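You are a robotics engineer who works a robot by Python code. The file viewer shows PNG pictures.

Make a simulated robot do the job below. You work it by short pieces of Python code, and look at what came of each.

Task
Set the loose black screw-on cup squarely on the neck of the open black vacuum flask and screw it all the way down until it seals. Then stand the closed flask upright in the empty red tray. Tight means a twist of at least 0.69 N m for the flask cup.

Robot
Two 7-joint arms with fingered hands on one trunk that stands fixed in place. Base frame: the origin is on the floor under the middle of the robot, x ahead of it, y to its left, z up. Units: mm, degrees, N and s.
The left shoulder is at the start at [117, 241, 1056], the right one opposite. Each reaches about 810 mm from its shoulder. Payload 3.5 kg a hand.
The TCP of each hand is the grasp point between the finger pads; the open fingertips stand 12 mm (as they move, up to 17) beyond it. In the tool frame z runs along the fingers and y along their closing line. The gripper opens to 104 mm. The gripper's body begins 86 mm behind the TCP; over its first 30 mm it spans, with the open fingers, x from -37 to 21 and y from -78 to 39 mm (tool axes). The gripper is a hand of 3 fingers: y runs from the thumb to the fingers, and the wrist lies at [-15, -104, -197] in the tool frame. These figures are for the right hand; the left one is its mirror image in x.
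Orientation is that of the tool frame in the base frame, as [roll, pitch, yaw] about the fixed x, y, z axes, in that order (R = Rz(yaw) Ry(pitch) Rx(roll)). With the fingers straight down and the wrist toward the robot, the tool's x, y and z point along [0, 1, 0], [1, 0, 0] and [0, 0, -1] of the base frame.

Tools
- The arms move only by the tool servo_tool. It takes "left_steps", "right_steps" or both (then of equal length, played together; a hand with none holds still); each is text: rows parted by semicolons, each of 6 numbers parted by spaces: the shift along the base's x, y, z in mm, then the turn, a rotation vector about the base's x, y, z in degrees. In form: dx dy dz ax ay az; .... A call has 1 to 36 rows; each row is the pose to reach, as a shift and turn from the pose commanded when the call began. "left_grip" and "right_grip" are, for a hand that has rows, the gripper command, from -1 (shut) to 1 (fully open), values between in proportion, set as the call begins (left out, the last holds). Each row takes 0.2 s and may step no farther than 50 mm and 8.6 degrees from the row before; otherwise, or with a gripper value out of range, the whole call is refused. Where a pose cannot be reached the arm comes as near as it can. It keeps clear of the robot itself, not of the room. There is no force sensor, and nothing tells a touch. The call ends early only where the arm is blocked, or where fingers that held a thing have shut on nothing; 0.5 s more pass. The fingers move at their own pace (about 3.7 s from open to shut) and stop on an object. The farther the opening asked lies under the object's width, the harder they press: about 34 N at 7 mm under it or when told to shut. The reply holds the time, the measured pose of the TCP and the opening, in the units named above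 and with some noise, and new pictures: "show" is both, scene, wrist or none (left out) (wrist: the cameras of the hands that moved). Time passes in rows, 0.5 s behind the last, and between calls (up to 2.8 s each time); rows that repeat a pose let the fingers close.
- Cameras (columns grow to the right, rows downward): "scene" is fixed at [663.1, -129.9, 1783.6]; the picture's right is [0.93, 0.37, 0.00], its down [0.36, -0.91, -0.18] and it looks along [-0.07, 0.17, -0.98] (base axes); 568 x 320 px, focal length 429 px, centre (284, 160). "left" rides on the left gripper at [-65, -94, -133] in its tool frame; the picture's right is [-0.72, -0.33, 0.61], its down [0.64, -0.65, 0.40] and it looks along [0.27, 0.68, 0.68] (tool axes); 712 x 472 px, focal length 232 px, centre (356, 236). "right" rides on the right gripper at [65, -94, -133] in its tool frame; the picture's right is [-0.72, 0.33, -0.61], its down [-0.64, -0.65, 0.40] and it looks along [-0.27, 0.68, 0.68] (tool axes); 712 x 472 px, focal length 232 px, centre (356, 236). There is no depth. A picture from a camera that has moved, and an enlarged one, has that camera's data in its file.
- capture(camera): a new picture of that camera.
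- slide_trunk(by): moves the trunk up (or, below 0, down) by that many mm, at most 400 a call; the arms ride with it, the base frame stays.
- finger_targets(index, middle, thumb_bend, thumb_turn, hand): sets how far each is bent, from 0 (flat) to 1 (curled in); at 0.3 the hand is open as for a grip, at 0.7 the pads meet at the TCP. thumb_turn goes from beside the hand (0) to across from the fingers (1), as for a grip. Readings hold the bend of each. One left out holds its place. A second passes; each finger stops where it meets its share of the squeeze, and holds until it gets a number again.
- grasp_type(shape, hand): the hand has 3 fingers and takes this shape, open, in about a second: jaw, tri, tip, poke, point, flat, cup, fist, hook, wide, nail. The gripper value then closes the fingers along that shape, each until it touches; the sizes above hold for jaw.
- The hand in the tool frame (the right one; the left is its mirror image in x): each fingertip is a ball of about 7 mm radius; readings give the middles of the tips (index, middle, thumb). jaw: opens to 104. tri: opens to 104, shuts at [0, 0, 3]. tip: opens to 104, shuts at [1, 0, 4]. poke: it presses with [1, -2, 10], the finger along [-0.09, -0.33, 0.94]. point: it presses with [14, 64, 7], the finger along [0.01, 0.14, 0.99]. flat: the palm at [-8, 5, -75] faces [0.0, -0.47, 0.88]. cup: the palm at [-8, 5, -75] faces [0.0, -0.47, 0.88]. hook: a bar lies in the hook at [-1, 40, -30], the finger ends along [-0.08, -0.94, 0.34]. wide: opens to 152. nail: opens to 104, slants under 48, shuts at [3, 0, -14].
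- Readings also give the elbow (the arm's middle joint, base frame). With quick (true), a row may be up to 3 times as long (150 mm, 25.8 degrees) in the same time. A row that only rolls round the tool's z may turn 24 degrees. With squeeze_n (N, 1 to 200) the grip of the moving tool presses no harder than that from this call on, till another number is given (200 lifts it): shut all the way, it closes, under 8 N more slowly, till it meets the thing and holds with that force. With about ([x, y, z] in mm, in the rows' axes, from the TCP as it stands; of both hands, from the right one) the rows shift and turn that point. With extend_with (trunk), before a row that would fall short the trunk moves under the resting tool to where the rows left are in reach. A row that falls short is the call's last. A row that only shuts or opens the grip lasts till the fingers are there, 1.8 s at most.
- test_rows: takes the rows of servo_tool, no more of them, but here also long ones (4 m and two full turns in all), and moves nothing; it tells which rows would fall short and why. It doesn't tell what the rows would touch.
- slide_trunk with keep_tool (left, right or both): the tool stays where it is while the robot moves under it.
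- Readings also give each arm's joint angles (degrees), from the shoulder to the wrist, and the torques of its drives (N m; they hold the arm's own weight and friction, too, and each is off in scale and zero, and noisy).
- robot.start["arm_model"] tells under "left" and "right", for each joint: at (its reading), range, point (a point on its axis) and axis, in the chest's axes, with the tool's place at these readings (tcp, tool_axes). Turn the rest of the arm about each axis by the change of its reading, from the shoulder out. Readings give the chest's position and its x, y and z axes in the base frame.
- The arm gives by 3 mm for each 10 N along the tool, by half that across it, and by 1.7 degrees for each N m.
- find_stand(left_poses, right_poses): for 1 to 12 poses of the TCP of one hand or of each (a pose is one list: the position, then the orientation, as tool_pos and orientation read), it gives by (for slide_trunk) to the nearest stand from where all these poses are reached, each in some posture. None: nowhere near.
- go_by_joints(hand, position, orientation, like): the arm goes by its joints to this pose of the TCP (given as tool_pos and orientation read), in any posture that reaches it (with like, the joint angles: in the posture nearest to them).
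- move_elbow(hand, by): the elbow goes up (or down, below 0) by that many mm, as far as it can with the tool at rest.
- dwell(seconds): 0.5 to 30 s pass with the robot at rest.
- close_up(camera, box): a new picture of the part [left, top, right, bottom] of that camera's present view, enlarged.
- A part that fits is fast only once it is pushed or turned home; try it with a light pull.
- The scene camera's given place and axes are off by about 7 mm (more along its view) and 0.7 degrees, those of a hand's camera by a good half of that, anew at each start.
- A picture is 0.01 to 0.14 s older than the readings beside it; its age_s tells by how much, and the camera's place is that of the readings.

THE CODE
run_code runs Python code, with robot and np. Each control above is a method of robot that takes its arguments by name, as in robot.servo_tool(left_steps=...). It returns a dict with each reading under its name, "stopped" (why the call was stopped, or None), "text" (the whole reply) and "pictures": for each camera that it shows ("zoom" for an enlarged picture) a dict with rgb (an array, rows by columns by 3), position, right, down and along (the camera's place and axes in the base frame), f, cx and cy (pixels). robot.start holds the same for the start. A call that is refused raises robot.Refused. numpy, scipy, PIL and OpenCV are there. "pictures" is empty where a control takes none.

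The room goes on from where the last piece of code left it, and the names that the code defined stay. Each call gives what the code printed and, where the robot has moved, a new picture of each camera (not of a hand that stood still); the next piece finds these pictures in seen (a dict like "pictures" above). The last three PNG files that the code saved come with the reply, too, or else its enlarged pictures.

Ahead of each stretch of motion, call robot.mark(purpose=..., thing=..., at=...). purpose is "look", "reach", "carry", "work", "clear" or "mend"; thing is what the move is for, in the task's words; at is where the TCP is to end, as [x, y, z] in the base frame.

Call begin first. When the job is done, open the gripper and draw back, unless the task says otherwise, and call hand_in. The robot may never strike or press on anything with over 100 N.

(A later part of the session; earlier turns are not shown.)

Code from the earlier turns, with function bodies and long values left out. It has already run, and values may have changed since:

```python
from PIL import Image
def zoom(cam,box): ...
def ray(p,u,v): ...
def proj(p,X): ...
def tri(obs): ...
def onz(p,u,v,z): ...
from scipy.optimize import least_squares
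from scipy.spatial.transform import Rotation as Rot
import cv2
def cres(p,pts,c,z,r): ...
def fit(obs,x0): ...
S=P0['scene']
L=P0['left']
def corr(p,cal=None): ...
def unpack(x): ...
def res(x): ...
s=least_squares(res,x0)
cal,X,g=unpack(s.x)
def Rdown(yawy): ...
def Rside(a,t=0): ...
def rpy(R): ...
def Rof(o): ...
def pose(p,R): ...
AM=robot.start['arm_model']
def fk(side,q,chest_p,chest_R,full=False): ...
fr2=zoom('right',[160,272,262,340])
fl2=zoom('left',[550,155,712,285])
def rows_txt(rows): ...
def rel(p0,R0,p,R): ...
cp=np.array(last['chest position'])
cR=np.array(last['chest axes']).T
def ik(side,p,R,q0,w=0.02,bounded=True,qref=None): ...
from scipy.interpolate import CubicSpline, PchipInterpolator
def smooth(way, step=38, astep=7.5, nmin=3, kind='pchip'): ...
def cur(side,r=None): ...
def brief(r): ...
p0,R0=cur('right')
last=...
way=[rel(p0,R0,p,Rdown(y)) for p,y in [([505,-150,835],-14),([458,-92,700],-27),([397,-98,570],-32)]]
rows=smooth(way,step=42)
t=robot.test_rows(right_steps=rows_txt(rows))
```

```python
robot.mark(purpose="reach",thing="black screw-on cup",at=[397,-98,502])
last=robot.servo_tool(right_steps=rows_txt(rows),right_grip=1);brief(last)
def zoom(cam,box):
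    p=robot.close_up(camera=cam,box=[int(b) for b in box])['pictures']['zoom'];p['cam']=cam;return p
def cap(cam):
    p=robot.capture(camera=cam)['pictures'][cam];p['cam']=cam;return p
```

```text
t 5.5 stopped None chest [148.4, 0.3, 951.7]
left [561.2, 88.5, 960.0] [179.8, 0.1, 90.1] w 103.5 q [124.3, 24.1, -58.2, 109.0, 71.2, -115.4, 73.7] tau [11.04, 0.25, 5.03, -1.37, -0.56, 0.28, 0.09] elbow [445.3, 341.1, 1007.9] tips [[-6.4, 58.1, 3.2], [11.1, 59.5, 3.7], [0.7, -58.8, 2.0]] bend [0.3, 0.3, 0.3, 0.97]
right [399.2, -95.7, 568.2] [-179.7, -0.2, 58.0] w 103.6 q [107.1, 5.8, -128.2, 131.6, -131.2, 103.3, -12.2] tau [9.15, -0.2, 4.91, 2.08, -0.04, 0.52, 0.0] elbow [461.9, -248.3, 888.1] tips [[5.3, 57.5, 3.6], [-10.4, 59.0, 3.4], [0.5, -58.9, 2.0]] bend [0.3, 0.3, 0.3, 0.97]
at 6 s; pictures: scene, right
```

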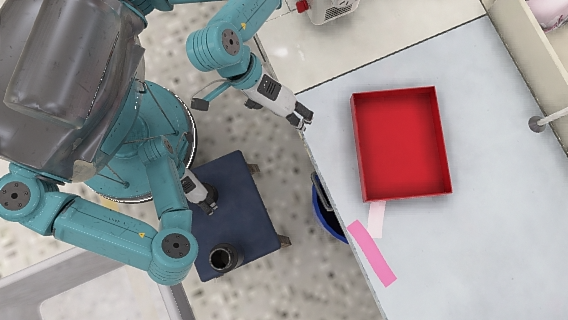

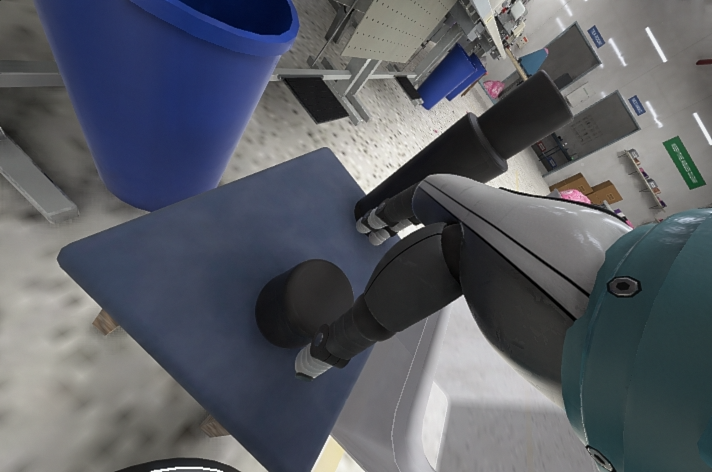

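```python
def circ(c,z,r,n=90):
    a=np.linspace(0,2*np.pi,n);return np.stack([c[0]+r*np.cos(a),c[1]+r*np.sin(a),np.full(n,z)],1)
def overlay(p,curves,name,gamma=0.65,cal=None):
    im=(255*(p['rgb']/255.)**gamma).astype(np.uint8).copy();q=corr(p,cal)
    for C in curves:
        for u,v in proj(q,C):
            if abs(u)<5000 and abs(v)<5000: cv2.circle(im,(int(round(u)),int(round(v))),1,(0,255,0),-1)
    Image.fromarray(im).save(name)
cr3=zoom('right',[230,250,380,350]);fr3=zoom('right',[345,60,595,226])
overlay(cr3,[circ(g[2:4],g[12],g[13]),circ(g[2:4],g[10],g[14])],'a.png')
overlay(fr3,[circ(g[:2],g[4],27.5),circ(g[:2],g[6],g[7]),circ(g[:2],g[8],g[9]),circ(g[:2],g[10],g[11])],'b.png')
```

```text
at 6 s; pictures: a.png, b.png
```

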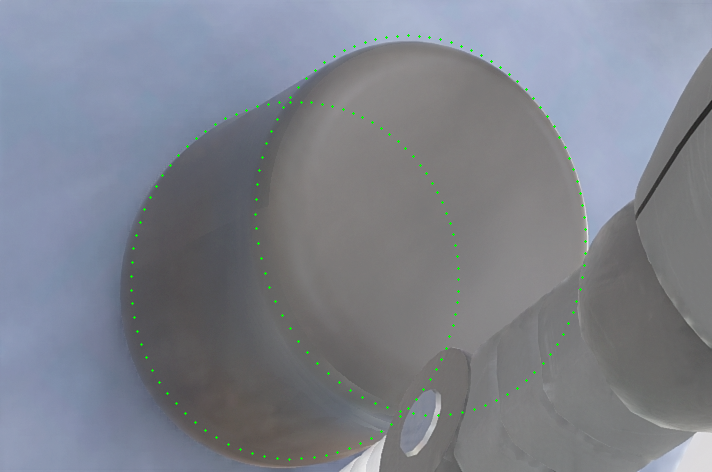

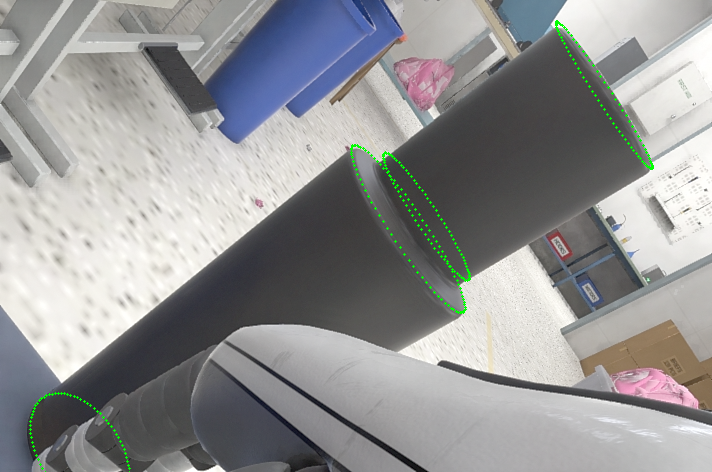

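```python
def rcirc(p,pts,C,n,r):
    # signed distance (mm) of rays from a circle, measured across the ray
    n=np.asarray(n,float);n=n/np.linalg.norm(n);e1=np.cross(n,[0,1,0.1]);e1/=np.linalg.norm(e1);e2=np.cross(n,e1)
    a=np.linspace(0,2*np.pi,720,endpoint=False);Q=np.asarray(C,float)+r*(np.outer(np.cos(a),e1)+np.outer(np.sin(a),e2));T=-np.outer(np.sin(a),e1)+np.outer(np.cos(a),e2)
    out=[]
    for u,v in pts:
        o,d=ray(p,u,v);W=Q-o;E=W-np.outer(W@d,d);i=np.argmin((E**2).sum(1));m=np.cross(d,T[i]);m/=np.linalg.norm(m);out.append(E[i]@m)
    return np.array(out)
def rcyl(p,pts,C,n,r):
    out=[]
    for u,v in pts:
        o,d=ray(p,u,v);m=np.cross(d,n);m/=np.linalg.norm(m);out.append(abs((np.asarray(C,float)-o)@m)-r)
    return np.array(out)
UP=np.array([0,0,1.])
def res2(x):
    cal,X,g=unpack(x);r=list(res(x))
    q=corr(cr3,cal)
    r+=list(rcirc(q,[(121,280),(140,205),(200,135),(160,402),(220,452),(290,468),(350,457)],[g[2],g[3],g[10]],UP,g[14])/.5)
    r+=list(rcirc(q,[(410,41),(500,72),(560,135),(588,230),(340,58)],[g[2],g[3],g[12]],UP,g[13])/.6)
    q=corr(fr3,cal)
    r+=list(rcyl(q,[(540,37),(410,140),(630,183),(490,267)],[g[0],g[1],0],UP,g[15])/.5)
    r+=list(rcyl(q,[(330,165),(100,352),(430,333)],[g[0],g[1],0],UP,g[9])/.5)
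    r+=list(rcirc(q,[(590,52),(612,85),(635,127)],[g[0],g[1],g[4]],UP,g[15]-1)/.7)
    q=corr(fr2,cal)
    r+=list(rcirc(q,[(277,172),(392,68),(489,155),(372,255)],[g[0],g[1],g[4]],UP,g[5])/.7)
    r+=list(rcirc(q,[(100,345),(130,418),(205,448),(260,439)],[g[0],g[1],g[10]],UP,g[11])/.9)
    q=corr(fl2,cal)
    r+=list(rcirc(q,[(429,368),(470,424),(580,454),(650,441)],[g[0],g[1],g[10]],UP,g[11])/.9)
    return np.array(r)
s2=least_squares(res2,np.concatenate([s.x,[27.5]]))
cal,X,g=unpack(s2.x);print(cal);print(g,X[:4].mean(0),X[4:,2].mean());print(np.sqrt(np.mean(s2.fun**2)),np.abs(s2.fun).max())
print(np.sqrt(np.diag(np.linalg.inv(s2.jac.T@s2.jac)))[48:])
CAL={k:v.copy() for k,v in cal.items()}
```

```text
{'scene': array([-1.46, -2.64,  1.87, -0.45,  0.17,  0.04]), 'right': array([ 1.51, -1.67,  2.95, -0.26, -0.24,  0.02]), 'left': array([ 1.16,  0.84, -0.64,  0.  ,  0.01,  0.03])}
[ 538.57 -231.54  396.79  -96.88  719.53   22.39  664.54   27.95  658.91   37.57  471.26   38.17  527.1    34.17   37.54   27.05] [838.62 176.29 805.65] 761.5330613484834
0.5772864448679671 2.1423333904213444
[1.41 1.32 1.43 1.41 1.95 0.18 2.76 0.4  2.28 0.18 2.34 0.29 2.07 0.23 0.22 0.26]
at 6 s; pictures: none, as the robot has not moved
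```

```python
p0,R0=cur('right')
tgt=np.array([397.3,-96.1,512.0])
rows=smooth([rel(p0,R0,tgt,Rdown(-32))],step=20)
print(robot.test_rows(right_steps=rows_txt(rows))['text'])
robot.mark(purpose="reach",thing="black screw-on cup",at=tgt.tolist())
last=robot.servo_tool(right_steps=rows_txt(rows));brief(last)
if last['stopped'] is None and np.linalg.norm(cur('right')[0]-tgt)<3:
    last=robot.servo_tool(right_steps="0 0 0 0 0 0",right_grip=-1);brief(last)
```

```text
every row is in reach
right fingertips at the last pose, as now bent (base frame): [[448.0, -123.0, 509.0], [440.0, -138.0, 508.0], [346.0, -66.0, 511.0]]
t 6.8 stopped None chest [148.4, 0.2, 951.7]
left [561.3, 88.5, 959.9] [179.8, 0.1, 90.1] w 103.5 q [124.3, 24.1, -58.2, 109.0, 71.2, -115.4, 73.7] tau [11.55, 0.04, 5.12, -1.47, -0.53, 0.26, 0.09] elbow [445.3, 341.1, 1007.9] tips [[-6.4, 58.1, 3.2], [11.1, 59.5, 3.7], [0.7, -58.8, 2.0]] bend [0.3, 0.3, 0.3, 0.97]
right [397.3, -97.2, 512.7] [-179.5, 0.0, 57.9] w 103.6 q [100.7, 4.0, -134.6, 123.4, -138.1, 99.0, -11.8] tau [8.88, -0.76, 4.43, 2.38, -0.2, 0.61, 0.05] elbow [455.2, -240.3, 852.8] tips [[5.3, 57.5, 3.6], [-10.4, 59.0, 3.4], [0.5, -58.9, 2.0]] bend [0.3, 0.3, 0.3, 0.97]
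t 9.0 stopped None chest [148.3, 0.2, 951.7]
left [561.2, 88.4, 959.9] [179.8, 0.1, 90.1] w 103.5 q [124.3, 24.1, -58.2, 109.0, 71.2, -115.4, 73.7] tau [11.35, 0.11, 5.13, -1.47, -0.55, 0.23, 0.07] elbow [445.3, 341.1, 1007.9] tips [[-6.4, 58.1, 3.2], [11.1, 59.5, 3.7], [0.7, -58.8, 2.0]] bend [0.3, 0.3, 0.3, 0.97]
right [397.1, -98.5, 513.4] [-179.8, 0.2, 58.0] w 57.5 q [100.7, 3.8, -134.5, 123.3, -137.9, 99.3, -11.8] tau [8.11, -0.44, 4.47, 2.05, 0.0, 0.72, -0.02] elbow [456.1, -240.5, 853.1] tips [[6.1, 40.6, 4.1], [-12.8, 40.8, 4.1], [-0.1, -39.1, 3.4]] bend [0.44, 0.44, 0.52, 1.0]
at 9 s; pictures: scene, right
```

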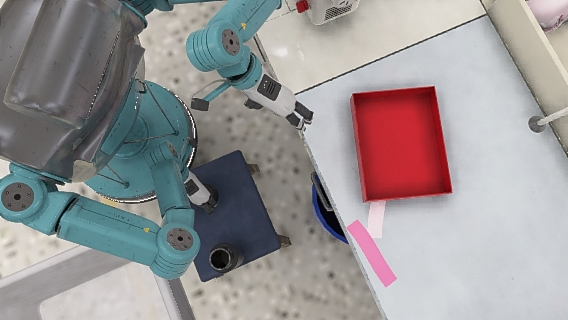

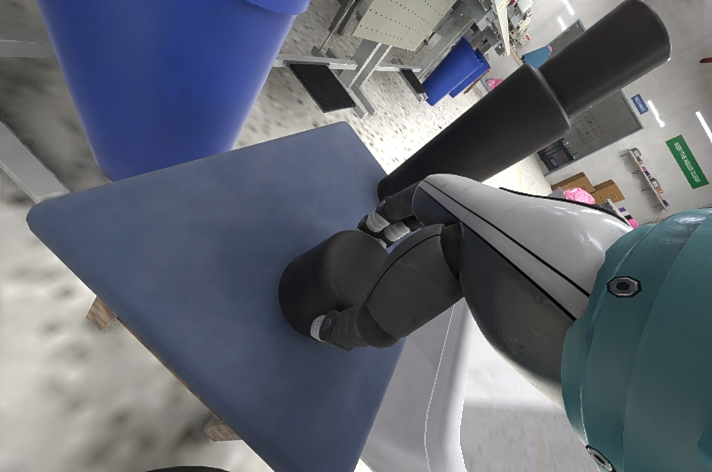

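```python
cr4=zoom('right',[255,215,455,348]);rg4=last
overlay(cr4,[circ(g[2:4],g[12],g[13]),circ(g[2:4],g[10],g[14])],'a.png')
```

```text
at 9 s; pictures: a.png
```

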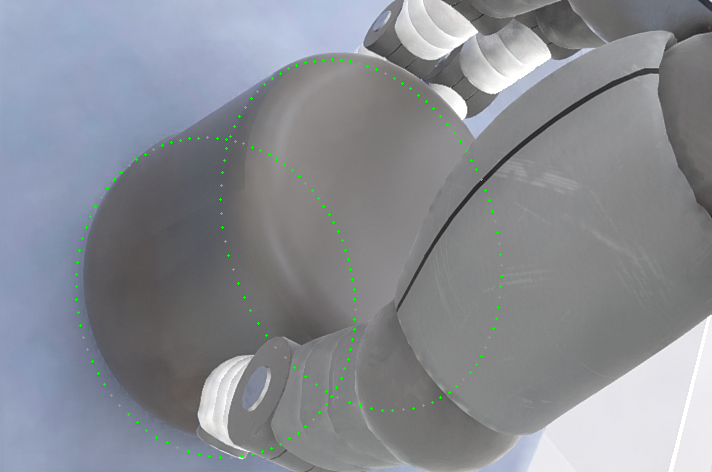

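```python
p0,R0=cur('right')
tgt=np.array([538.5,-231.5,780.0])
way=[rel(p0,R0,p,Rdown(y)) for p,y in [([404,-94,570],-32),([466,-95,715],-24),([512,-150,790],-2),(tgt,30)]]
rows=smooth(way,step=38);print(len(rows))
t=robot.test_rows(right_steps=rows_txt(rows));print(t['text'])
if 'every row' in t['text']:
    robot.mark(purpose="carry",thing="black screw-on cup",at=[538.5,-231.5,710])
    last=robot.servo_tool(right_steps=rows_txt(rows));brief(last)
```

```text
16
every row is in reach
right fingertips at the last pose, as now bent (base frame): [[570.0, -205.0, 775.0], [579.0, -221.0, 775.0], [504.0, -250.0, 776.0]]
t 12.5 stopped None chest [147.0, -0.1, 953.7]
left [561.3, 88.4, 959.9] [-180.0, 0.0, 90.1] w 103.5 q [124.0, 24.2, -58.4, 109.1, 71.0, -115.3, 73.7] tau [11.66, -0.16, 5.04, -1.44, -0.57, 0.23, 0.07] elbow [443.7, 342.6, 1005.9] tips [[-6.4, 58.1, 3.2], [11.1, 59.5, 3.7], [0.7, -58.8, 2.0]] bend [0.3, 0.3, 0.3, 0.97]
right [538.5, -231.1, 778.9] [179.9, -0.3, 120.0] w 56.1 q [139.7, 70.8, -111.9, 130.2, -102.1, 54.3, -145.3] tau [7.0, -2.88, 7.43, -0.88, -0.06, -1.0, 0.04] elbow [280.4, -516.1, 987.4] tips [[6.7, 41.4, 4.0], [-10.1, 41.0, 3.4], [1.2, -38.0, 3.4]] bend [0.44, 0.44, 0.55, 0.99]
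at 13 s; pictures: scene, right
```

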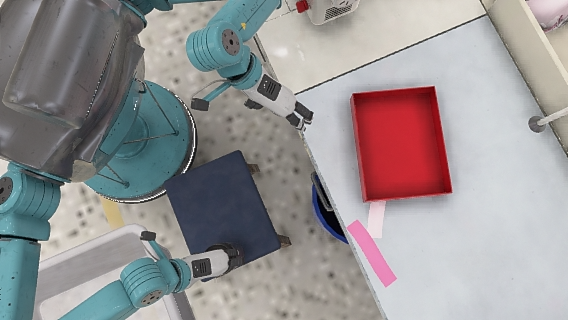

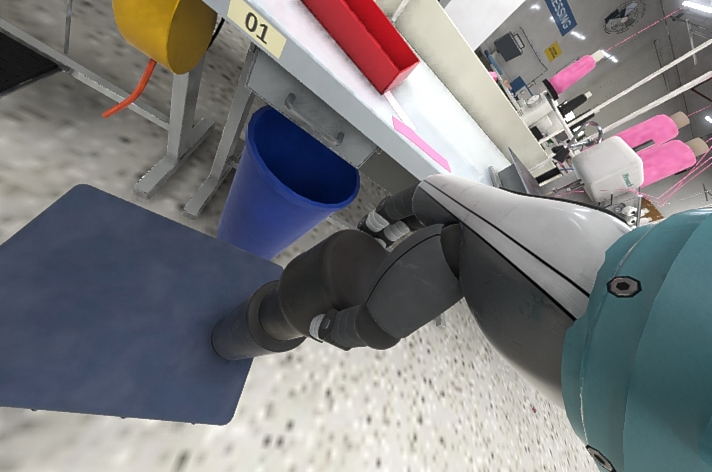

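```python
Sc=corr(S);Lc=corr(L)
print([onz(Sc,u,v,762).round() for u,v in [(288,95),(340,222),(386,319),(245,0)]])
print([onz(Lc,u,v,762).round() for u,v in [(430,372),(412,468),(455,240),(490,50)]])
cp=np.array(last['chest position']);cR=np.array(last['chest axes']).T
e1=zoom('scene',[170,0,383,120])
Ln=cap('left')
N=np.array([0.715,0.699]);OFF=N@np.array([546,200])
def tclear(P):
    d=OFF-N@P[:2];dz=max(P[2]-762,0)
    return np.hypot(d,dz) if d>0 else dz
def elbows(side,q):
    pts=fk(side,q,cp,cR,True)[2];Sh,E,W=pts[1],pts[3],pts[5];ax=(W-Sh)/np.linalg.norm(W-Sh)
    return E,W,[Sh+Rot.from_rotvec(ax*a).apply(E-Sh) for a in np.radians(np.arange(0,360,10))]
def sim(side,rows,q=None,show=True):
    p0,R0=cur(side);q=np.array(last[side+'_joint angles']) if q is None else q
    for r in rows:
        R=Rot.from_rotvec(np.radians(r[3:])).as_matrix()@R0
        q,e=ik(side,p0+r[:3],R,q);E,W,Es=elbows(side,q)
        if show: print((p0+r[:3]).round(),q.round(),round(e,1),'E',E.round(),'W',W.round(),'clear',round(tclear(E)),'worst',round(min(tclear(x) for x in Es)),'wrist',round(tclear(W)))
    return q
p0,R0=cur('left');Rg=Rside(-85);rv=np.array(rel(p0,R0,p0,Rg)[3:])
F=np.array([538.6,-231.5,615.])
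way=[list(np.array(p)-p0)+list(rv*k) for p,k in [([545,-30,850],.35),([535,-105,720],.75),(F-70*Rg[:,2],1)]]
rows=smooth(way,step=40);print(len(rows))
sim('left',rows)
print(robot.test_rows(left_steps=rows_txt(rows))['text'])
```

```text
[array([546., 201., 762.]), array([773., -46., 762.]), array([ 945., -212.,  762.]), array([349., 399., 762.])]
[array([542., 186., 762.]), array([448., 284., 762.]), array([711.,  11., 762.]), array([1091., -381.,  762.])]
15
[560.  76. 951.] [ 122.   24.  -58.  110.   70. -114.   76.] 0.0 E [ 446.  339. 1001.] W [ 455.  100. 1147.] clear 239 worst 138 wrist 408
[556.  52. 932.] [ 118.   23.  -58.  113.   68. -110.   82.] 0.0 E [450. 336. 982.] W [ 450.   95. 1124.] clear 220 worst 123 wrist 389
[553.  25. 908.] [ 113.   22.  -58.  117.   64. -105.   88.] 0.0 E [454. 333. 957.] W [ 445.   89. 1094.] clear 195 worst 100 wrist 364
[549.  -0. 884.] [ 108.   22.  -59.  121.   58. -100.   94.] 0.0 E [454. 331. 928.] W [ 441.   85. 1060.] clear 166 worst 81 wrist 337
[546. -22. 860.] [102.  22. -61. 124.  51. -95.  99.] 0.0 E [450. 332. 898.] W [ 436.   83. 1024.] clear 136 worst 60 wrist 308
[544. -40. 836.] [ 95.  23. -62. 127.  44. -89. 103.] 0.0 E [442. 335. 865.] W [432.  83. 986.] clear 103 worst 42 wrist 277
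[541. -55. 813.] [ 88.  24. -64. 128.  35. -82. 106.] 0.0 E [428. 339. 832.] W [429.  84. 947.] clear 70 worst 35 wrist 248
[539. -69. 789.] [ 81.  25. -66. 128.  26. -73. 109.] 0.0 E [409. 344. 799.] W [425.  85. 905.] clear 37 worst 23 wrist 220
[537. -81. 765.] [ 73.  25. -67. 127.  17. -64. 112.] 0.0 E [386. 346. 767.] W [422.  84. 861.] clear 13 worst 13 wrist 196
[536. -95. 739.] [ 65.  25. -67. 123.   8. -54. 115.] 0.0 E [359. 343. 736.] W [419.  81. 815.] clear 34 worst 11 wrist 182
[ 535. -110.  711.] [ 56.  23. -66. 117.  -2. -42. 119.] 0.0 E [328. 332. 707.] W [417.  73. 765.] clear 64 worst 13 wrist 182
[ 534. -126.  681.] [ 47.  18. -62. 109. -11. -29. 121.] 0.0 E [291. 310. 679.] W [414.  60. 712.] clear 105 worst 20 wrist 192
[ 533. -144.  649.] [ 37.  11. -55.  97. -19. -14. 122.] 0.0 E [249. 272. 656.] W [413.  45. 657.] clear 162 worst 32 wrist 204
[ 533. -156.  626.] [ 32.   4. -49.  88. -22.  -2. 119.] 0.0 E [226. 239. 649.] W [412.  32. 619.] clear 201 worst 51 wrist 213
[ 532. -162.  615.] [ 30.   0. -46.  82. -23.   4. 118.] 0.0 E [218. 222. 648.] W [411.  26. 600.] clear 219 worst 63 wrist 218
every row is in reach
left fingertips at the last pose, as now bent (base frame): [[590.0, -160.0, 619.0], [591.0, -161.0, 602.0], [473.0, -169.0, 613.0]]
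at 13 s; pictures: scene, 106_zoom.png
```

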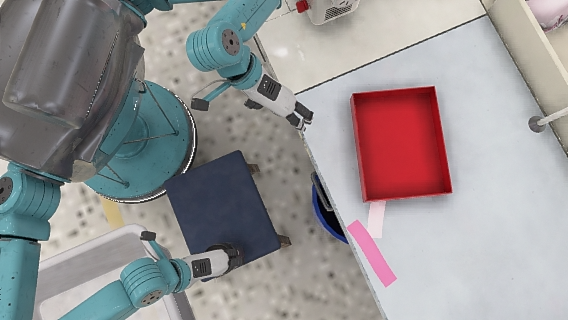

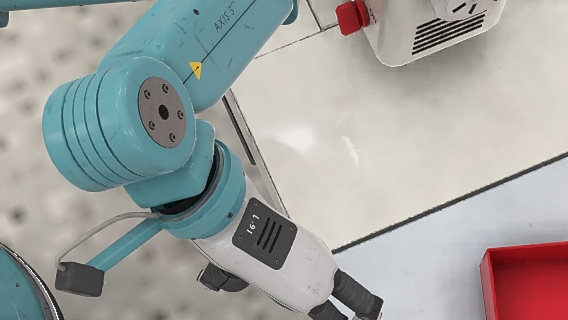

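```python
def track(side,q,poses,sub=2):
    out=[];P,R=fk(side,q,cp,cR)
    for p,Rn in poses:
        dv=Rot.from_matrix(Rn@R.T).as_rotvec()
        for k in range(1,sub+1):
            q,e=ik(side,P+(p-P)*k/sub,Rot.from_rotvec(dv*k/sub).as_matrix()@R,q)
        P,R=p,Rn;out.append((q,e))
    return out
def poses_of(p0,R0,rows): return [(p0+r[:3],Rot.from_rotvec(np.radians(r[3:])).as_matrix()@R0) for r in rows]
pa=np.array([505.8,-298.2,1036.1]);Ra=Rdown(0)
rw=smooth([rel(pa,Ra,p,Rdown(y)) for p,y in [([505,-150,835],-14),([458,-92,700],-27),([397,-98,570],-32)]],step=42)
o=track('right',np.array([135.3,58.3,-52.2,110.5,-89.8,115.2,-130.6]),poses_of(pa,Ra,rw));print(o[-1][0].round(),elbows('right',o[-1][0])[0],'actual [107 6 -128 132 -131 103 -12] 462 -248 888')
pa=np.array([399.2,-95.7,568.2]);Ra=Rdown(-32)
o=track('right',np.array([107.1,5.8,-128.2,131.6,-131.2,103.3,-12.2]),[(np.array([397.3,-97.2,512.7]),Ra)],5);print(o[-1][0].round(),elbows('right',o[-1][0])[0],'actual [101 4 -135 123 -138 99 -12] 455 -240 853')
pa=np.array([397.1,-98.5,513.4])
rw=smooth([rel(pa,Ra,p,Rdown(y)) for p,y in [([404,-94,570],-32),([466,-95,715],-24),([512,-150,790],-2),([538.5,-231.5,780],30)]],step=38)
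o=track('right',np.array([100.7,3.8,-134.5,123.3,-137.9,99.3,-11.8]),poses_of(pa,Ra,rw));print(o[-1][0].round(),elbows('right',o[-1][0])[0],'actual [140 71 -112 130 -102 54 -145] 280 -516 987')
```

```text
[  95.   14. -119.  132. -141.  114.  -24.] [ 442.58 -287.52  832.9 ] actual [107 6 -128 132 -131 103 -12] 462 -248 888
[ 100.    4. -135.  123. -138.   99.  -12.] [ 453.98 -239.64  853.73] actual [101 4 -135 123 -138 99 -12] 455 -240 853
[ 139.   71. -111.  130. -102.   55. -145.] [ 282.64 -516.54  988.66] actual [140 71 -112 130 -102 54 -145] 280 -516 987
at 13 s; pictures: none, as the robot has not moved
```

```python
def rodr(ax,a):
    K=np.array([[0,-ax[2],ax[1]],[ax[2],0,-ax[0]],[-ax[1],ax[0],0]]);return np.eye(3)+np.sin(a)*K+(1-np.cos(a))*K@K
AX={s:np.array(AM[s]['axis'])/np.linalg.norm(AM[s]['axis'],axis=1)[:,None] for s in AM};PT={s:np.array(AM[s]['point']) for s in AM}
def fkJ(side,q):
    m=AM[side];R=cR.copy();t=cp.copy();pts=[];axs=[]
    for i in range(7):
        p=PT[side][i];pts.append(R@p+t);axs.append(R@AX[side][i])
        Ri=rodr(AX[side][i],np.radians(q[i]-m['at'][i]));t=t+R@(p-Ri@p);R=R@Ri
    P=R@np.array(m['tcp'])+t;RR=R@np.array(m['tool_axes']).T;pts=np.array(pts);axs=np.array(axs)
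    J=np.vstack([np.cross(axs,P-pts).T,axs.T]);return P,RR,J,pts,axs
def step_ik(side,q,p,R,it=4):
    q=q.copy()
    for _ in range(it):
        P,RR,J,pts,_a=fkJ(side,q);e=np.concatenate([p-P,Rot.from_matrix(R@RR.T).as_rotvec()])
        q+=np.degrees(J.T@np.linalg.solve(J@J.T+1e-9*np.eye(6),e))
    return q
def track(side,q,poses,sub=3):
    out=[];P,R=fkJ(side,q)[:2]
    for p,Rn in poses:
        dv=Rot.from_matrix(Rn@R.T).as_rotvec()
        for k in range(1,sub+1): q=step_ik(side,q,P+(p-P)*k/sub,Rot.from_rotvec(dv*k/sub).as_matrix()@R,2)
        P,R=p,Rn;out.append(q)
    return out
def swivel(side,q,n=40,d=6,sgn=-1):
    P,R,J,pts,_a=fkJ(side,q);out=[];prev=None
    for k in range(n):
        J=fkJ(side,q)[2];v=np.linalg.svd(J)[2][-1]
        if prev is None:
            if (fkJ(side,q+v)[3][3][2]-pts[3][2])*sgn<0: v=-v
        elif v@prev<0: v=-v
        prev=v;q=step_ik(side,q+v*d,P,R);out.append(q)
    return out
p0,R0=cur('left');ql=np.array(last['left_joint angles'])
for name,q in [('now',ql),('mid',track('left',ql,[(np.array([550,-40,940.]),Rot.from_rotvec(np.radians(rv*.55)).as_matrix()@R0)],12)[-1])]:
    print(name,q.round())
    for qq in swivel('left',q,30,6)[2::3]:
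        E=fkJ('left',qq)[3][3];print(qq.round(),E.round(),round(tclear(E)))
```

```text
now [ 124.   24.  -58.  109.   71. -115.   74.]
[ 117.   19.  -49.  109.   63. -124.   70.] [456. 319. 977.] 215
[ 110.   13.  -41.  109.   54. -131.   64.] [464. 291. 948.] 186
[ 106.    7.  -34.  109.   43. -138.   56.] [467. 261. 925.] 164
[ 102.    1.  -28.  109.   31. -142.   47.] [466. 233. 908.] 150
[ 100.   -4.  -23.  109.   19. -145.   37.] [462. 206. 895.] 145
[  97.  -10.  -19.  109.    6. -146.   26.] [456. 180. 887.] 147
[  96.  -15.  -15.  109.   -7. -146.   15.] [449. 155. 881.] 156
[  94.  -21.  -11.  109.  -19. -145.    5.] [439. 129. 878.] 171
[  93.  -27.   -6.  109.  -32. -142.   -5.] [426. 102. 878.] 193
[  93.  -34.   -1.  109.  -43. -137.  -14.] [409.  72. 882.] 222
mid [ 99.  23. -50. 125.  52. -86. 106.]
[ 91.  16. -41. 125.  47. -94.  99.] [446. 307. 852.] 90
[  85.    8.  -34.  125.   41. -101.   91.] [440. 267. 820.] 65
[  80.   -1.  -27.  125.   34. -108.   82.] [429. 223. 797.] 76
[  76.  -10.  -21.  125.   26. -113.   72.] [413. 178. 783.] 112
[  73.  -19.  -16.  125.   17. -117.   61.] [395. 135. 779.] 154
[  70.  -28.  -12.  125.    7. -119.   50.] [375.  94. 782.] 198
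[  68.  -37.   -7.  125.   -2. -120.   39.] [352.  57. 794.] 241
[  67.  -46.   -3.  125.  -12. -118.   28.] [329.  23. 813.] 284
[  67.  -55.    3.  125.  -21. -115.   17.] [305.  -6. 839.] 326
[  70.  -64.   11.  125.  -29. -111.    8.] [282. -29. 871.] 366
at 13 s; pictures: none, as the robot has not moved
```

```python
def Rk(k): return Rot.from_rotvec(np.radians(rv*k)).as_matrix()@R0
for mid,km in [([560,-70,985.],.7),([560,-90,1000.],.85)]:
    mid=np.array(mid)
    qm=track('left',ql,[(mid,Rk(km))],14)[-1];sw=swivel('left',qm,24,5)
    print('MID',mid,qm.round(),fkJ('left',qm)[3][[3,5]].round().tolist(),'min clear in swivel',min(tclear(fkJ('left',x)[3][3]) for x in sw))
    for qq in sw[7:20:3]:
        way=[rel(mid,Rk(km),p,Rk(k)) for p,k in [([545,-100,830],.9),([535,-135,700],1),(F-70*Rg[:,2],1)]]
        rw=smooth(way,step=40);o=track('left',qq,poses_of(mid,Rk(km),rw)+[(F+20*Rg[:,2],Rg)])
        Es=np.array([fkJ('left',x)[3][3] for x in o])
        print(qq.round(),fkJ('left',qq)[3][3].round(),'minclear',round(min(tclear(E) for E in Es)),'qmin',np.min(o,0).round(),'qmax',np.max(o,0).round(),'end',o[-1].round(),Es[-1].round())
```

```text
MID [560. -70. 985.] [ 97.  19. -47. 123.  46. -79. 111.] [[450.0, 319.0, 878.0], [443.0, 106.0, 1060.0]] min clear in swivel 70.69938396405645
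[ 83.   1. -29. 123.  35. -95.  92.] [435. 230. 809.] minclear 70 qmin [ 31. -15. -49.  62.  10. -92.  79.] qmax [ 78.   7. -30. 129.  33.   9.  93.] end [ 36. -15. -48.  62.  10.   9.  79.] [244. 143. 670.]
[  79.   -7.  -24.  123.   30. -100.   84.] [423. 191. 794.] minclear 102 qmin [ 28. -14. -51.  62.  20. -97.  67.] qmax [ 74.   4. -25. 129.  28.   9.  84.] end [ 38. -14. -51.  62.  25.   9.  67.] [250. 148. 670.]
[  75.  -15.  -19.  123.   24. -104.   76.] [407. 152. 786.] minclear 141 qmin [  25.  -15.  -54.   62.   20. -101.   55.] qmax [ 71.   4. -20. 129.  43.  11.  76.] end [ 40. -12. -54.  62.  41.  11.  55.] [258. 154. 670.]
[  73.  -23.  -15.  123.   17. -107.   67.] [389. 114. 785.] minclear 182 qmin [  21.  -23.  -61.   62.   16. -104.   36.] qmax [ 68.   5. -16. 129.  63.  14.  67.] end [ 43. -10. -61.  62.  61.  14.  42.] [273. 164. 673.]
[  71.  -31.  -11.  123.   10. -109.   58.] [369.  79. 791.] minclear 222 qmin [  17.  -31.  -35.   62.   10. -106.  -40.] qmax [ 66.  -6. -12. 129. 104. -12.  58.] end [ 26. -27. -24.  62. 104. -19. -40.] [202.  91. 684.]
MID [ 560.  -90. 1000.] [ 90.  16. -46. 124.  35. -71. 118.] [[443.0, 303.0, 842.0], [441.0, 97.0, 1030.0]] min clear in swivel 57.1481486683723
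[ 75.  -3. -29. 124.  28. -84.  96.] [414. 210. 776.] minclear 91 qmin [ 31. -15. -49.  62.  11. -82.  79.] qmax [ 72.   7. -30. 128.  27.   9.  96.] end [ 36. -15. -48.  62.  11.   9.  79.] [244. 143. 670.]
[ 71. -11. -24. 124.  24. -89.  87.] [397. 169. 764.] minclear 132 qmin [ 28. -14. -51.  62.  20. -87.  67.] qmax [ 68.   4. -25. 128.  28.   9.  86.] end [ 38. -14. -51.  62.  26.   9.  67.] [250. 148. 670.]
[ 67. -20. -19. 124.  20. -92.  78.] [377. 128. 760.] minclear 176 qmin [ 25. -19. -55.  62.  19. -90.  54.] qmax [ 64.   4. -21. 128.  44.  11.  77.] end [ 40. -12. -55.  62.  42.  11.  54.] [259. 155. 671.]
[ 64. -29. -15. 124.  15. -95.  69.] [355.  89. 764.] minclear 181 qmin [ 20. -28. -62.  62.  15. -93.  34.] qmax [ 61.   6. -16. 128.  65.  15.  68.] end [ 44. -10. -62.  62.  63.  15.  41.] [276. 165. 674.]
[ 62. -38. -11. 124.   9. -97.  59.] [332.  52. 776.] minclear 262 qmin [ 16. -37. -32.  62.  10. -95. -40.] qmax [ 58.  -8. -12. 128. 102. -16.  58.] end [ 26. -28. -23.  62. 102. -20. -40.] [201.  89. 686.]
at 13 s; pictures: none, as the robot has not moved
```

```python
from scipy.optimize import minimize
import time
pr,RRr=cur('right')
def spheres(side,P,R):
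    sx=1 if side=='right' else -1
    loc=np.array([[0,59,3,16],[0,-59,2,10],[0,55,-40,25],[0,-45,-45,15],[-8,0,-100,42],[-10,-55,-135,45],[-15,-104,-197,60],[65,-94,-133,32]],float);loc[:,0]*=sx
    return P+loc[:,:3]@R.T,loc[:,3]
Cs,rs=spheres('right',pr,RRr)
Cs=np.vstack([Cs,[[538.6,-231.5,z] for z in range(490,800,20)]]);rs=np.concatenate([rs,np.full(len(Cs)-len(rs),38)])
RG=np.array(AM['left']['range'])
def evalpath(x,a=-80,n=14,show=False):
    Rg=Rside(a);end=rel(p0,R0,F-62*Rg[:,2],Rg)
    W=np.vstack([np.zeros(6),x.reshape(-1,6)*[10,10,10,3,3,3]+np.outer([1/3,2/3],end),end])
    rw=CubicSpline([0,1,2,3],W,bc_type='natural')(np.linspace(0,3,n+1)[1:])
    ps=poses_of(p0,R0,rw);o=track('left',ql,ps,2);c=0
    for (P,R),q in zip(ps,o):
        pts=fkJ('left',q)[3];E=pts[3];Cl,rl=spheres('left',P,R)
        dh=(np.linalg.norm(Cl[:,None]-Cs,axis=2)-rl[:,None]-rs).min();dt=min(tclear(C)-r for C,r in zip(Cl,rl))
        lim=np.minimum(q-RG[:,0],RG[:,1]-q);lim[5]+=8*(P[2]>930)
        c+=max(0,112-tclear(E))**2+max(0,(18 if P[2]<660 else 35)-dh)**2+max(0,50-dt)**2+9*(np.maximum(0,8-lim)**2).sum()+max(0,385-pts[5][0])**2+max(0,595-pts[5][2])**2
        if show: print(P.round(),q.round(),'E',E.round(),'W',pts[5].round(),round(tclear(E)),round(dh),round(dt))
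    D=np.diff(np.vstack([np.zeros(6),rw]),axis=0)
    Lp=np.linalg.norm(D[:,:3],axis=1).sum();La=np.linalg.norm(D[:,3:],axis=1).sum()
    if show: print('pen',c,'len',Lp,La);return rw
    return c+Lp+2*La
t0=time.time()
best=minimize(evalpath,np.zeros(12),method='BFGS',options={'maxiter':25,'eps':1e-3})
print(time.time()-t0,best.x);rwb=evalpath(best.x,show=True)
```

```text
9.3397536277771 [ 11.08   2.21   1.08  30.23  -7.82 -22.34   0.96  -8.    -3.35   6.85  -1.66  -2.56]
[595.  84. 942.] [ 126.   22.  -69.  108.   61. -108.   46.] E [ 447.  327. 1017.] W [ 464.   68. 1122.] 255 207 166
[626.  77. 922.] [127.  22. -78. 111.  52. -98.  24.] E [ 448.  325. 1016.] W [ 466.   52. 1076.] 254 205 143
[649.  64. 900.] [126.  22. -86. 113.  45. -89.   9.] E [ 449.  327. 1008.] W [ 469.   49. 1033.] 246 183 116
[661.  44. 875.] [124.  21. -90. 112.  39. -83.   3.] E [453. 320. 997.] W [474.  41. 999.] 235 152 92
[658.  13. 845.] [120.  17. -91. 110.  36. -81.   8.] E [461. 299. 977.] W [475.  20. 974.] 215 118 83
[641. -29. 811.] [114.  11. -88. 106.  33. -84.  24.] E [467. 270. 944.] W [471. -10. 956.] 182 80 81
[614. -74. 774.] [104.   7. -82. 104.  29. -86.  45.] E [464. 247. 895.] W [463. -30. 934.] 136 50 124
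[ 584. -118.  739.] [ 91.   5. -77. 105.  20. -84.  70.] E [446. 238. 831.] W [449. -34. 896.] 82 36 154
[ 556. -155.  706.] [ 75.   5. -74. 107.   6. -76.  92.] E [405. 237. 761.] W [426. -31. 839.] 75 30 168
[ 537. -178.  679.] [ 61.   5. -73. 106.  -8. -63. 110.] E [352. 238. 707.] W [403. -28. 777.] 112 27 182
[ 527. -188.  658.] [ 50.   5. -70. 101. -22. -48. 125.] E [304. 239. 676.] W [387. -25. 722.] 146 16 191
[ 523. -188.  641.] [ 41.   4. -66.  96. -35. -34. 137.] E [265. 236. 660.] W [381. -18. 675.] 176 15 192
[ 524. -181.  627.] [ 33.   2. -57.  90. -52. -17. 148.] E [227. 225. 649.] W [384.  -7. 636.] 211 20 185
[ 528. -170.  615.] [ 20. -11. -33.  82. -73.  10. 150.] E [166. 165. 652.] W [390.   6. 600.] 296 30 174
pen 2384.8978975341925 len 544.0760365103305 267.3680077471741
at 13 s; pictures: none, as the robot has not moved
```

```python
Rg=Rside(-82);rv=np.array(rel(p0,R0,p0,Rg)[3:])
for Wm,km in [([440,50,1120],.7),([440,20,1100],.7),([420,30,1090],.7),([410,40,1100],.8),([420,20,1060],.7)]:
    mid=np.array(Wm)-Rk(km)@np.array([15,-104,-197.])
    qm=track('left',ql,[(mid,Rk(km))],14)[-1];sw=swivel('left',qm,24,5)
    Cl,rl=spheres('left',mid,Rk(km));dh=(np.linalg.norm(Cl[:,None]-Cs,axis=2)-rl[:,None]-rs).min()
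    print('MID',mid.round(),qm.round(),fkJ('left',qm)[3][[3,5]].round().tolist(),'dh',round(dh),'min clear in swivel',min(tclear(fkJ('left',x)[3][3]) for x in sw))
    for qq in sw[5:14:2]:
        way=[rel(mid,Rk(km),p,Rk(k)) for p,k in [([535,-112,830],.9),([528,-130,700],1),(F-65*Rg[:,2],1)]]
        rw=smooth(way,step=40);ps=poses_of(mid,Rk(km),rw);o=track('left',qq,ps+[(F+20*Rg[:,2],Rg)])
        Es=np.array([fkJ('left',x)[3][3] for x in o])
        dhs=[round((np.linalg.norm(spheres('left',P,R)[0][:,None]-Cs,axis=2)-rl[:,None]-rs).min()) for P,R in ps]
        print(qq.round(),fkJ('left',qq)[3][3].round(),'minclear',round(min(tclear(E) for E in Es)),'qmin',np.min(o,0).round(),'end',o[-1].round(),Es[-1].round())
    print(dhs)
```

```text
MID [ 564. -121. 1046.] [109.   8. -49. 111.  45. -83. 115.] [[467.0, 262.0, 939.0], [439.0, 50.0, 1120.0]] dh 119 min clear in swivel 136.20779538896628
[ 98.  -4. -35. 111.  34. -94. 101.] [460. 201. 885.] minclear 72 qmin [ 27. -20. -50.  63. -21. -93. 100.] end [ 30. -20. -39.  63. -21.   9. 100.] [218. 119. 673.]
[ 95.  -9. -32. 111.  30. -98.  96.] [453. 179. 872.] minclear 91 qmin [ 27. -19. -46.  63. -12. -96.  92.] end [ 31. -19. -40.  63. -12.   9.  92.] [222. 123. 672.]
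[  92.  -14.  -28.  111.   26. -100.   91.] [444. 156. 861.] minclear 116 qmin [ 27. -18. -45.  63.  -2. -99.  84.] end [ 32. -18. -42.  63.  -2.   9.  84.] [225. 127. 671.]
[  90.  -19.  -24.  111.   21. -103.   85.] [433. 133. 853.] minclear 140 qmin [  26.  -18.  -46.   63.    7. -101.   77.] end [ 33. -18. -44.  63.   7.   9.  77.] [228. 130. 671.]
[  88.  -24.  -21.  111.   16. -105.   80.] [421. 110. 847.] minclear 165 qmin [  24.  -23.  -46.   63.   11. -103.   69.] end [ 34. -17. -45.  63.  17.   9.  69.] [232. 134. 670.]
[115, 109, 90, 78, 76, 64, 56, 58, 58, 66, 59, 46, 36, 32]
MID [ 564. -151. 1026.] [108.   4. -52. 109.  40. -81. 117.] [[468.0, 241.0, 930.0], [439.0, 20.0, 1100.0]] dh 85 min clear in swivel 135.48903328435352
[ 96.  -7. -39. 109.  30. -92. 102.] [454. 184. 873.] minclear 74 qmin [ 27. -20. -50.  63. -22. -90. 100.] end [ 30. -20. -38.  63. -22.   9. 100.] [218. 119. 673.]
[ 92. -12. -36. 109.  26. -94.  97.] [445. 162. 859.] minclear 99 qmin [ 27. -19. -47.  63. -12. -93.  92.] end [ 31. -19. -40.  63. -12.   9.  92.] [221. 123. 672.]
[ 89. -16. -32. 109.  21. -97.  91.] [434. 141. 847.] minclear 125 qmin [ 27. -18. -45.  63.  -3. -95.  85.] end [ 32. -18. -42.  63.  -3.   9.  85.] [225. 127. 671.]
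[ 86. -21. -28. 109.  17. -99.  86.] [421. 119. 839.] minclear 150 qmin [ 26. -20. -46.  63.   7. -97.  77.] end [ 33. -18. -44.  63.   7.   9.  77.] [228. 130. 671.]
[  84.  -26.  -25.  109.   12. -100.   80.] [407.  97. 833.] minclear 177 qmin [ 24. -25. -46.  63.  10. -99.  69.] end [ 34. -17. -45.  63.  17.   9.  69.] [232. 134. 670.]
[85, 85, 73, 71, 68, 57, 57, 58, 66, 59, 47, 37, 32]
MID [ 544. -141. 1016.] [107.   6. -53. 115.  40. -84. 120.] [[467.0, 250.0, 923.0], [419.0, 30.0, 1090.0]] dh 86 min clear in swivel 124.98603699240049
[ 94.  -6. -40. 115.  30. -95. 105.] [453. 192. 864.] minclear 71 qmin [ 27. -20. -51.  63. -24. -93. 102.] end [ 30. -20. -38.  63. -24.  10. 102.] [217. 118. 673.]
[ 91. -10. -37. 115.  26. -97.  99.] [444. 170. 849.] minclear 96 qmin [ 27. -20. -47.  63. -14. -95.  94.] end [ 31. -20. -40.  63. -14.   9.  94.] [221. 122. 672.]
[  87.  -15.  -34.  115.   21. -100.   94.] [432. 148. 836.] minclear 119 qmin [ 27. -19. -45.  63.  -5. -98.  86.] end [ 32. -19. -42.  63.  -5.   9.  86.] [224. 126. 671.]
[  84.  -20.  -30.  115.   17. -102.   88.] [419. 125. 827.] minclear 145 qmin [  26.  -18.  -46.   63.    5. -100.   79.] end [ 33. -18. -43.  63.   5.   9.  79.] [228. 129. 671.]
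[  81.  -25.  -28.  115.   12. -103.   82.] [405. 103. 820.] minclear 173 qmin [  24.  -23.  -46.   63.   10. -101.   71.] end [ 34. -17. -45.  63.  14.   9.  71.] [231. 133. 670.]
[87, 77, 69, 71, 65, 56, 58, 58, 67, 59, 46, 37, 32]
MID [ 536. -139. 1055.] [106.   6. -50. 117.  37. -82. 125.] [[467.0, 249.0, 922.0], [409.0, 40.0, 1100.0]] dh 100 min clear in swivel 128.46879972440416
[ 94.  -7. -38. 117.  27. -92. 109.] [452. 186. 865.] minclear 74 qmin [ 27. -21. -52.  63. -25. -91. 102.] end [ 30. -21. -38.  63. -25.  10. 102.] [217. 118. 673.]
[ 91. -12. -34. 117.  24. -95. 104.] [443. 163. 851.] minclear 96 qmin [ 27. -20. -48.  63. -15. -94.  95.] end [ 31. -20. -40.  63. -15.   9.  95.] [220. 122. 672.]
[ 87. -17. -31. 117.  20. -97.  98.] [431. 140. 839.] minclear 123 qmin [ 27. -19. -45.  63.  -6. -96.  87.] end [ 32. -19. -41.  63.  -6.   9.  87.] [224. 126. 671.]
[ 84. -22. -28. 117.  16. -99.  92.] [417. 117. 831.] minclear 151 qmin [ 26. -20. -45.  63.   4. -98.  79.] end [ 33. -18. -43.  63.   4.   9.  79.] [227. 129. 671.]
[  82.  -27.  -25.  117.   11. -100.   86.] [401.  94. 825.] minclear 179 qmin [ 25. -25. -46.  63.  10. -99.  71.] end [ 33. -17. -45.  63.  13.   9.  71.] [231. 132. 670.]
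[98, 95, 80, 71, 71, 65, 56, 58, 58, 67, 59, 46, 37, 32]
MID [ 544. -151.  986.] [103.   6. -56. 116.  35. -82. 121.] [[465.0, 247.0, 902.0], [419.0, 20.0, 1060.0]] dh 72 min clear in swivel 110.25290313749043
[ 90.  -6. -44. 116.  26. -92. 105.] [445. 191. 840.] minclear 77 qmin [ 27. -21. -51.  63. -24. -89. 102.] end [ 30. -21. -38.  63. -24.  10. 102.] [217. 118. 673.]
[ 86. -10. -40. 116.  22. -94.  99.] [434. 170. 824.] minclear 99 qmin [ 27. -20. -47.  63. -14. -92.  94.] end [ 31. -20. -40.  63. -14.   9.  94.] [221. 122. 672.]
[ 82. -14. -37. 116.  18. -97.  93.] [421. 148. 811.] minclear 126 qmin [ 27. -19. -45.  63.  -5. -94.  86.] end [ 32. -19. -42.  63.  -5.   9.  86.] [224. 126. 671.]
[ 78. -19. -34. 116.  14. -98.  87.] [406. 126. 801.] minclear 153 qmin [ 26. -18. -46.  63.   5. -96.  78.] end [ 33. -18. -43.  63.   5.   9.  78.] [228. 129. 671.]
[ 75. -24. -31. 116.  10. -99.  81.] [390. 104. 795.] minclear 180 qmin [ 24. -22. -46.  63.   9. -97.  71.] end [ 34. -17. -45.  63.  15.   9.  71.] [231. 133. 670.]
[67, 62, 66, 66, 57, 57, 58, 67, 59, 46, 37, 32]
at 13 s; pictures: none, as the robot has not moved
```

```python
mid=np.array([546,-136,1016.]);km=.7
rows=smooth([rel(p0,R0,mid,Rk(km))],step=38)
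t=robot.test_rows(left_steps=rows_txt(rows));print(len(rows),t['text'])
if 'every row' in t['text']:
    robot.mark(purpose="reach",thing="black vacuum flask",at=[540,-243,615])
    last=robot.servo_tool(left_steps=rows_txt(rows),left_grip=1);brief(last)
    cp=np.array(last['chest position']);cR=np.array(last['chest axes']).T
    for qq in swivel('left',np.array(last['left_joint angles']),15,5)[1::2]:
        E=fkJ('left',qq)[3][3];print(qq.round(),E.round(),round(tclear(E)))
```

```text
11 every row is in reach
left fingertips at the last pose, as now bent (base frame): [[603.0, -136.0, 1020.0], [604.0, -129.0, 1004.0], [487.0, -144.0, 1012.0]]
t 15.2 stopped None chest [148.1, -0.7, 951.0]
left [545.6, -137.0, 1013.6] [177.0, 62.9, 92.9] w 103.5 q [115.0, 12.3, -60.8, 115.6, 45.1, -76.7, 127.3] tau [10.9, 0.44, 6.05, -0.77, -0.73, 0.6, -0.02] elbow [465.5, 277.3, 959.2] tips [[-6.4, 58.1, 3.2], [11.1, 59.5, 3.7], [0.7, -58.8, 2.0]] bend [0.3, 0.3, 0.3, 0.97]
right [538.5, -230.7, 779.0] [179.8, -0.4, 119.8] w 55.7 q [142.1, 70.5, -114.0, 130.4, -101.7, 53.9, -144.9] tau [7.59, -2.36, 7.32, -0.73, -0.12, -0.93, 0.05] elbow [282.0, -516.9, 991.3] tips [[6.1, 40.9, 4.1], [-9.7, 41.8, 3.9], [0.1, -39.3, 2.8]] bend [0.44, 0.44, 0.55, 1.0]
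[110.   9. -56. 116.  43. -81. 123.] [468. 265. 937.] 175
[106.   6. -51. 116.  40. -85. 118.] [468. 249. 914.] 154
[101.   2. -47. 116.  37. -89. 113.] [465. 230. 893.] 136
[ 97.  -2. -43. 116.  33. -92. 108.] [460. 210. 874.] 124
[ 93.  -6. -39. 116.  29. -95. 103.] [452. 189. 857.] 121
[ 90. -11. -35. 116.  25. -98.  98.] [443. 167. 843.] 126
[  87.  -15.  -32.  116.   21. -101.   92.] [431. 144. 831.] 139
at 15 s; pictures: scene, left
```

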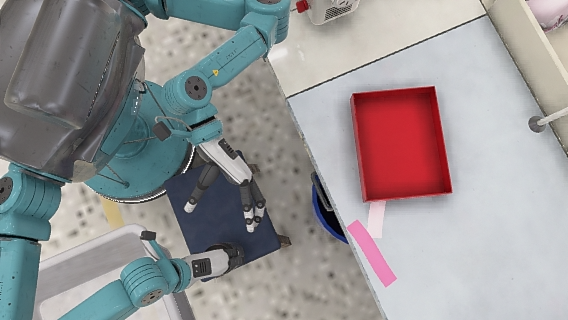

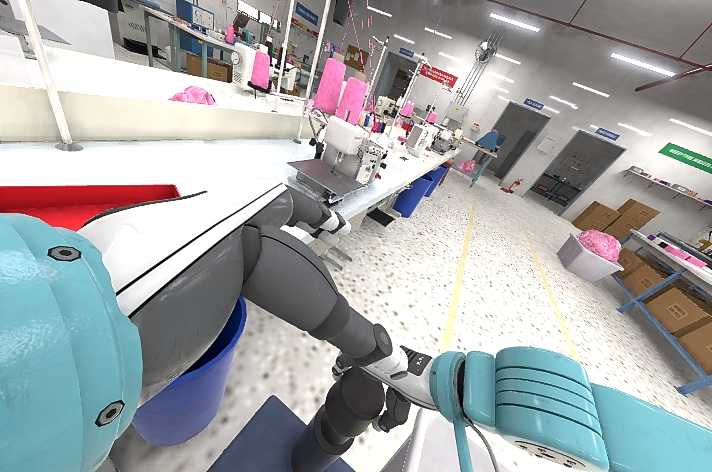

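```python
hs=zoom('scene',[150,130,346,240]);rhs=last
last=robot.move_elbow(hand='left',by=-130);brief(last)
cp=np.array(last['chest position']);cR=np.array(last['chest axes']).T
pm,Rm=cur('left');qq=np.array(last['left_joint angles'])
way=[rel(pm,Rm,p,Rk(k)) for p,k in [([535,-115,830],.9),([528,-130,700],1),(F-65*Rg[:,2],1)]]
rows=smooth(way,step=38);ps=poses_of(pm,Rm,rows)
for (P,R),q in zip(ps,track('left',qq,ps)):
    E=fkJ('left',q)[3][3];print(P.round(),q.round(),E.round(),round(tclear(E)))
print(robot.test_rows(left_steps=rows_txt(list(rows)+[rel(pm,Rm,F+30*Rg[:,2],Rg)]))['text'])
```

```text
t 16.5 stopped None chest [148.0, -0.7, 951.4]
left [545.7, -136.8, 1013.2] [177.0, 62.9, 92.8] w 103.5 q [87.7, -13.6, -33.4, 115.6, 22.9, -99.8, 94.2] tau [11.19, -2.08, 2.62, 1.49, -0.45, 0.91, 0.07] elbow [437.1, 152.6, 836.9] tips [[-6.4, 58.1, 3.2], [11.1, 59.5, 3.7], [0.7, -58.8, 2.0]] bend [0.3, 0.3, 0.3, 0.97]
right [538.5, -230.6, 778.9] [179.8, -0.4, 119.9] w 55.7 q [142.0, 70.5, -114.0, 130.4, -101.8, 53.9, -144.8] tau [7.98, -2.31, 7.42, -0.48, -0.13, -0.92, 0.09] elbow [282.0, -516.9, 991.3] tips [[6.1, 40.9, 4.1], [-9.7, 41.8, 3.9], [0.1, -39.3, 2.8]] bend [0.44, 0.44, 0.55, 1.0]
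[ 545. -133.  999.] [ 84. -12. -35. 118.  22. -97.  94.] [429. 161. 815.] 123
[ 543. -127.  970.] [ 76.  -9. -37. 123.  19. -92.  95.] [412. 175. 779.] 114
[ 541. -122.  934.] [ 67.  -5. -39. 127.  16. -84.  95.] [384. 194. 738.] 120
[ 539. -118.  897.] [ 58.  -1. -41. 129.  12. -74.  95.] [350. 213. 704.] 130
[ 537. -116.  861.] [ 50.   2. -43. 129.   9. -64.  95.] [314. 231. 679.] 144
[ 535. -115.  825.] [ 42.   5. -44. 126.   7. -52.  96.] [280. 245. 662.] 159
[ 532. -117.  789.] [ 36.   6. -44. 122.   4. -40.  96.] [249. 253. 652.] 176
[ 530. -121.  752.] [ 31.   7. -45. 116.   3. -28.  96.] [223. 255. 646.] 192
[ 528. -127.  716.] [ 28.   6. -45. 109.   1. -18.  96.] [208. 251. 643.] 206
[ 528. -135.  681.] [ 27.   5. -45. 102.   0. -11.  95.] [201. 245. 642.] 215
[ 528. -149.  648.] [ 27.   2. -45.  94.  -1.  -4.  94.] [200. 229. 642.] 227
[ 529. -161.  626.] [ 27.  -1. -45.  87.  -2.   1.  94.] [201. 216. 643.] 236
[ 530. -167.  615.] [ 27.  -2. -45.  83.  -3.   3.  93.] [202. 208. 644.] 240
left hand would fall short: row 14 (row 14: the arm would meet the robot's body; short by 55.0 mm and 0.0 degrees; another posture of the arm reaches the last pose; with extend_with the robot looks for a place from which the rows are in reach)
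left fingertips at the last pose, as now bent (base frame): [[600.0, -255.0, 622.0], [601.0, -256.0, 605.0], [484.0, -271.0, 616.0]]
at 17 s; pictures: scene, 113_zoom.png
```

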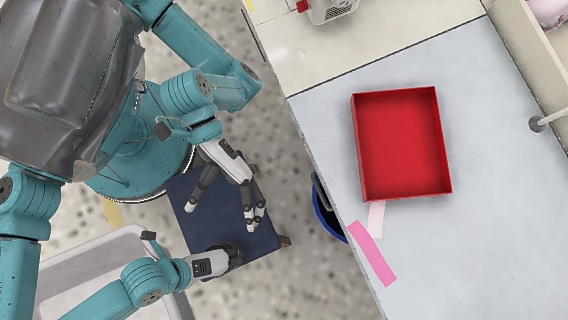

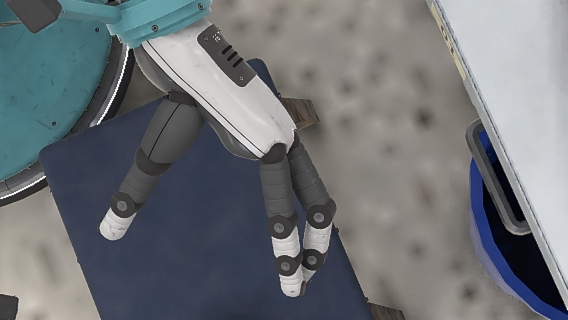

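```python
for a,zg in ((-82,615),(-88,615),(-94,615),(-100,615),(-94,625)):
    Rg=Rside(a);F=np.array([538.6,-231.5,zg]);dv=np.array(rel(pm,Rm,pm,Rg)[3:])
    way=[list(np.array(p)-pm)+list(dv*k) for p,k in [([535,-115,830],.5),([533,-130,700],.9),(F-65*Rg[:,2],1)]]
    rows=smooth(way,step=38);ext=list(rows)+[np.array(rel(pm,Rm,F+k*Rg[:,2],Rg)) for k in (-50,-35,-20,-10,0,5,10,20)]
    o=track('left',qq,poses_of(pm,Rm,ext));Es=[fkJ('left',q)[3][3] for q in o]
    print(a,zg,len(rows),round(min(tclear(E) for E in Es)),o[-3].round(),Es[-3].round(),robot.test_rows(left_steps=rows_txt(ext))['text'].split('\n')[0])
```

```text
-82 615 13 113 [ 31. -16. -43.  68.  -6.   7.  89.] [218. 140. 662.] every row is in reach
-88 615 13 113 [ 39.  -9. -52.  67.  14.   7.  82.] [257. 170. 663.] every row is in reach
-94 615 13 112 [ 49.  -4. -66.  65.  36.  11.  75.] [303. 195. 677.] every row is in reach
-100 615 13 68 [ 64.  -1. -87.  61.  61.  20.  73.] [360. 208. 713.] every row is in reach
-94 625 13 113 [ 48.  -3. -64.  68.  36.   8.  74.] [300. 196. 675.] every row is in reach
at 17 s; pictures: scene
```

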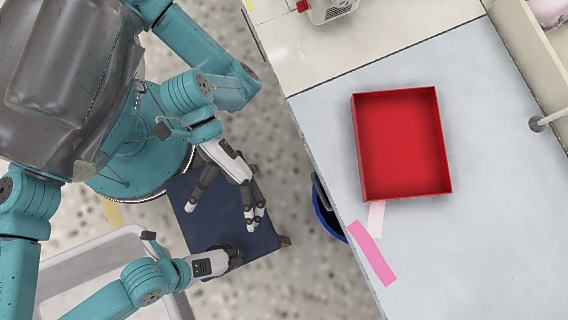

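```python
Rg=Rside(-88);F=np.array([538.6,-231.5,615.]);dv=np.array(rel(pm,Rm,pm,Rg)[3:])
way=[list(np.array(p)-pm)+list(dv*k) for p,k in [([532,-122,830],.5),([532,-132,700],.9),(F-65*Rg[:,2],1)]]
rows=smooth(way,step=36)
print(min(tclear(fkJ('left',q)[3][3]) for q in track('left',qq,poses_of(pm,Rm,rows))))
t=robot.test_rows(left_steps=rows_txt(rows));print(len(rows),t['text'])
if 'every row' in t['text']:
    robot.mark(purpose="reach",thing="black vacuum flask",at=[538.7,-234.5,615])
    last=robot.servo_tool(left_steps=rows_txt(rows));brief(last)
```

```text
114.9232101929186
14 every row is in reach
left fingertips at the last pose, as now bent (base frame): [[594.0, -166.0, 622.0], [595.0, -167.0, 605.0], [477.0, -170.0, 616.0]]
t 17.9 stopped stopped in row 5 (left hand): the arm was blocked; the commanded pose is now the measured one chest [146.0, -0.9, 951.7]
left [535.4, -128.7, 926.1] [176.0, 69.4, 91.4] w 103.6 q [77.6, 5.6, -49.2, 126.7, 20.9, -79.6, 109.9] tau [7.21, -2.37, 4.18, 2.03, -0.51, 0.7, 0.02] elbow [417.5, 247.4, 777.7] tips [[-6.4, 58.1, 3.2], [11.1, 59.5, 3.7], [0.7, -58.8, 2.0]] bend [0.3, 0.3, 0.3, 0.97]
right [536.8, -230.3, 779.7] [179.7, -0.4, 119.9] w 55.7 q [141.9, 70.5, -114.1, 130.4, -101.9, 53.8, -144.8] tau [7.39, -3.17, 7.18, -0.54, -0.12, -0.86, 0.05] elbow [280.5, -517.2, 994.2] tips [[6.1, 40.9, 4.1], [-11.4, 41.4, 3.9], [0.1, -39.3, 2.8]] bend [0.44, 0.44, 0.55, 1.0]
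at 18 s; pictures: scene, left
```

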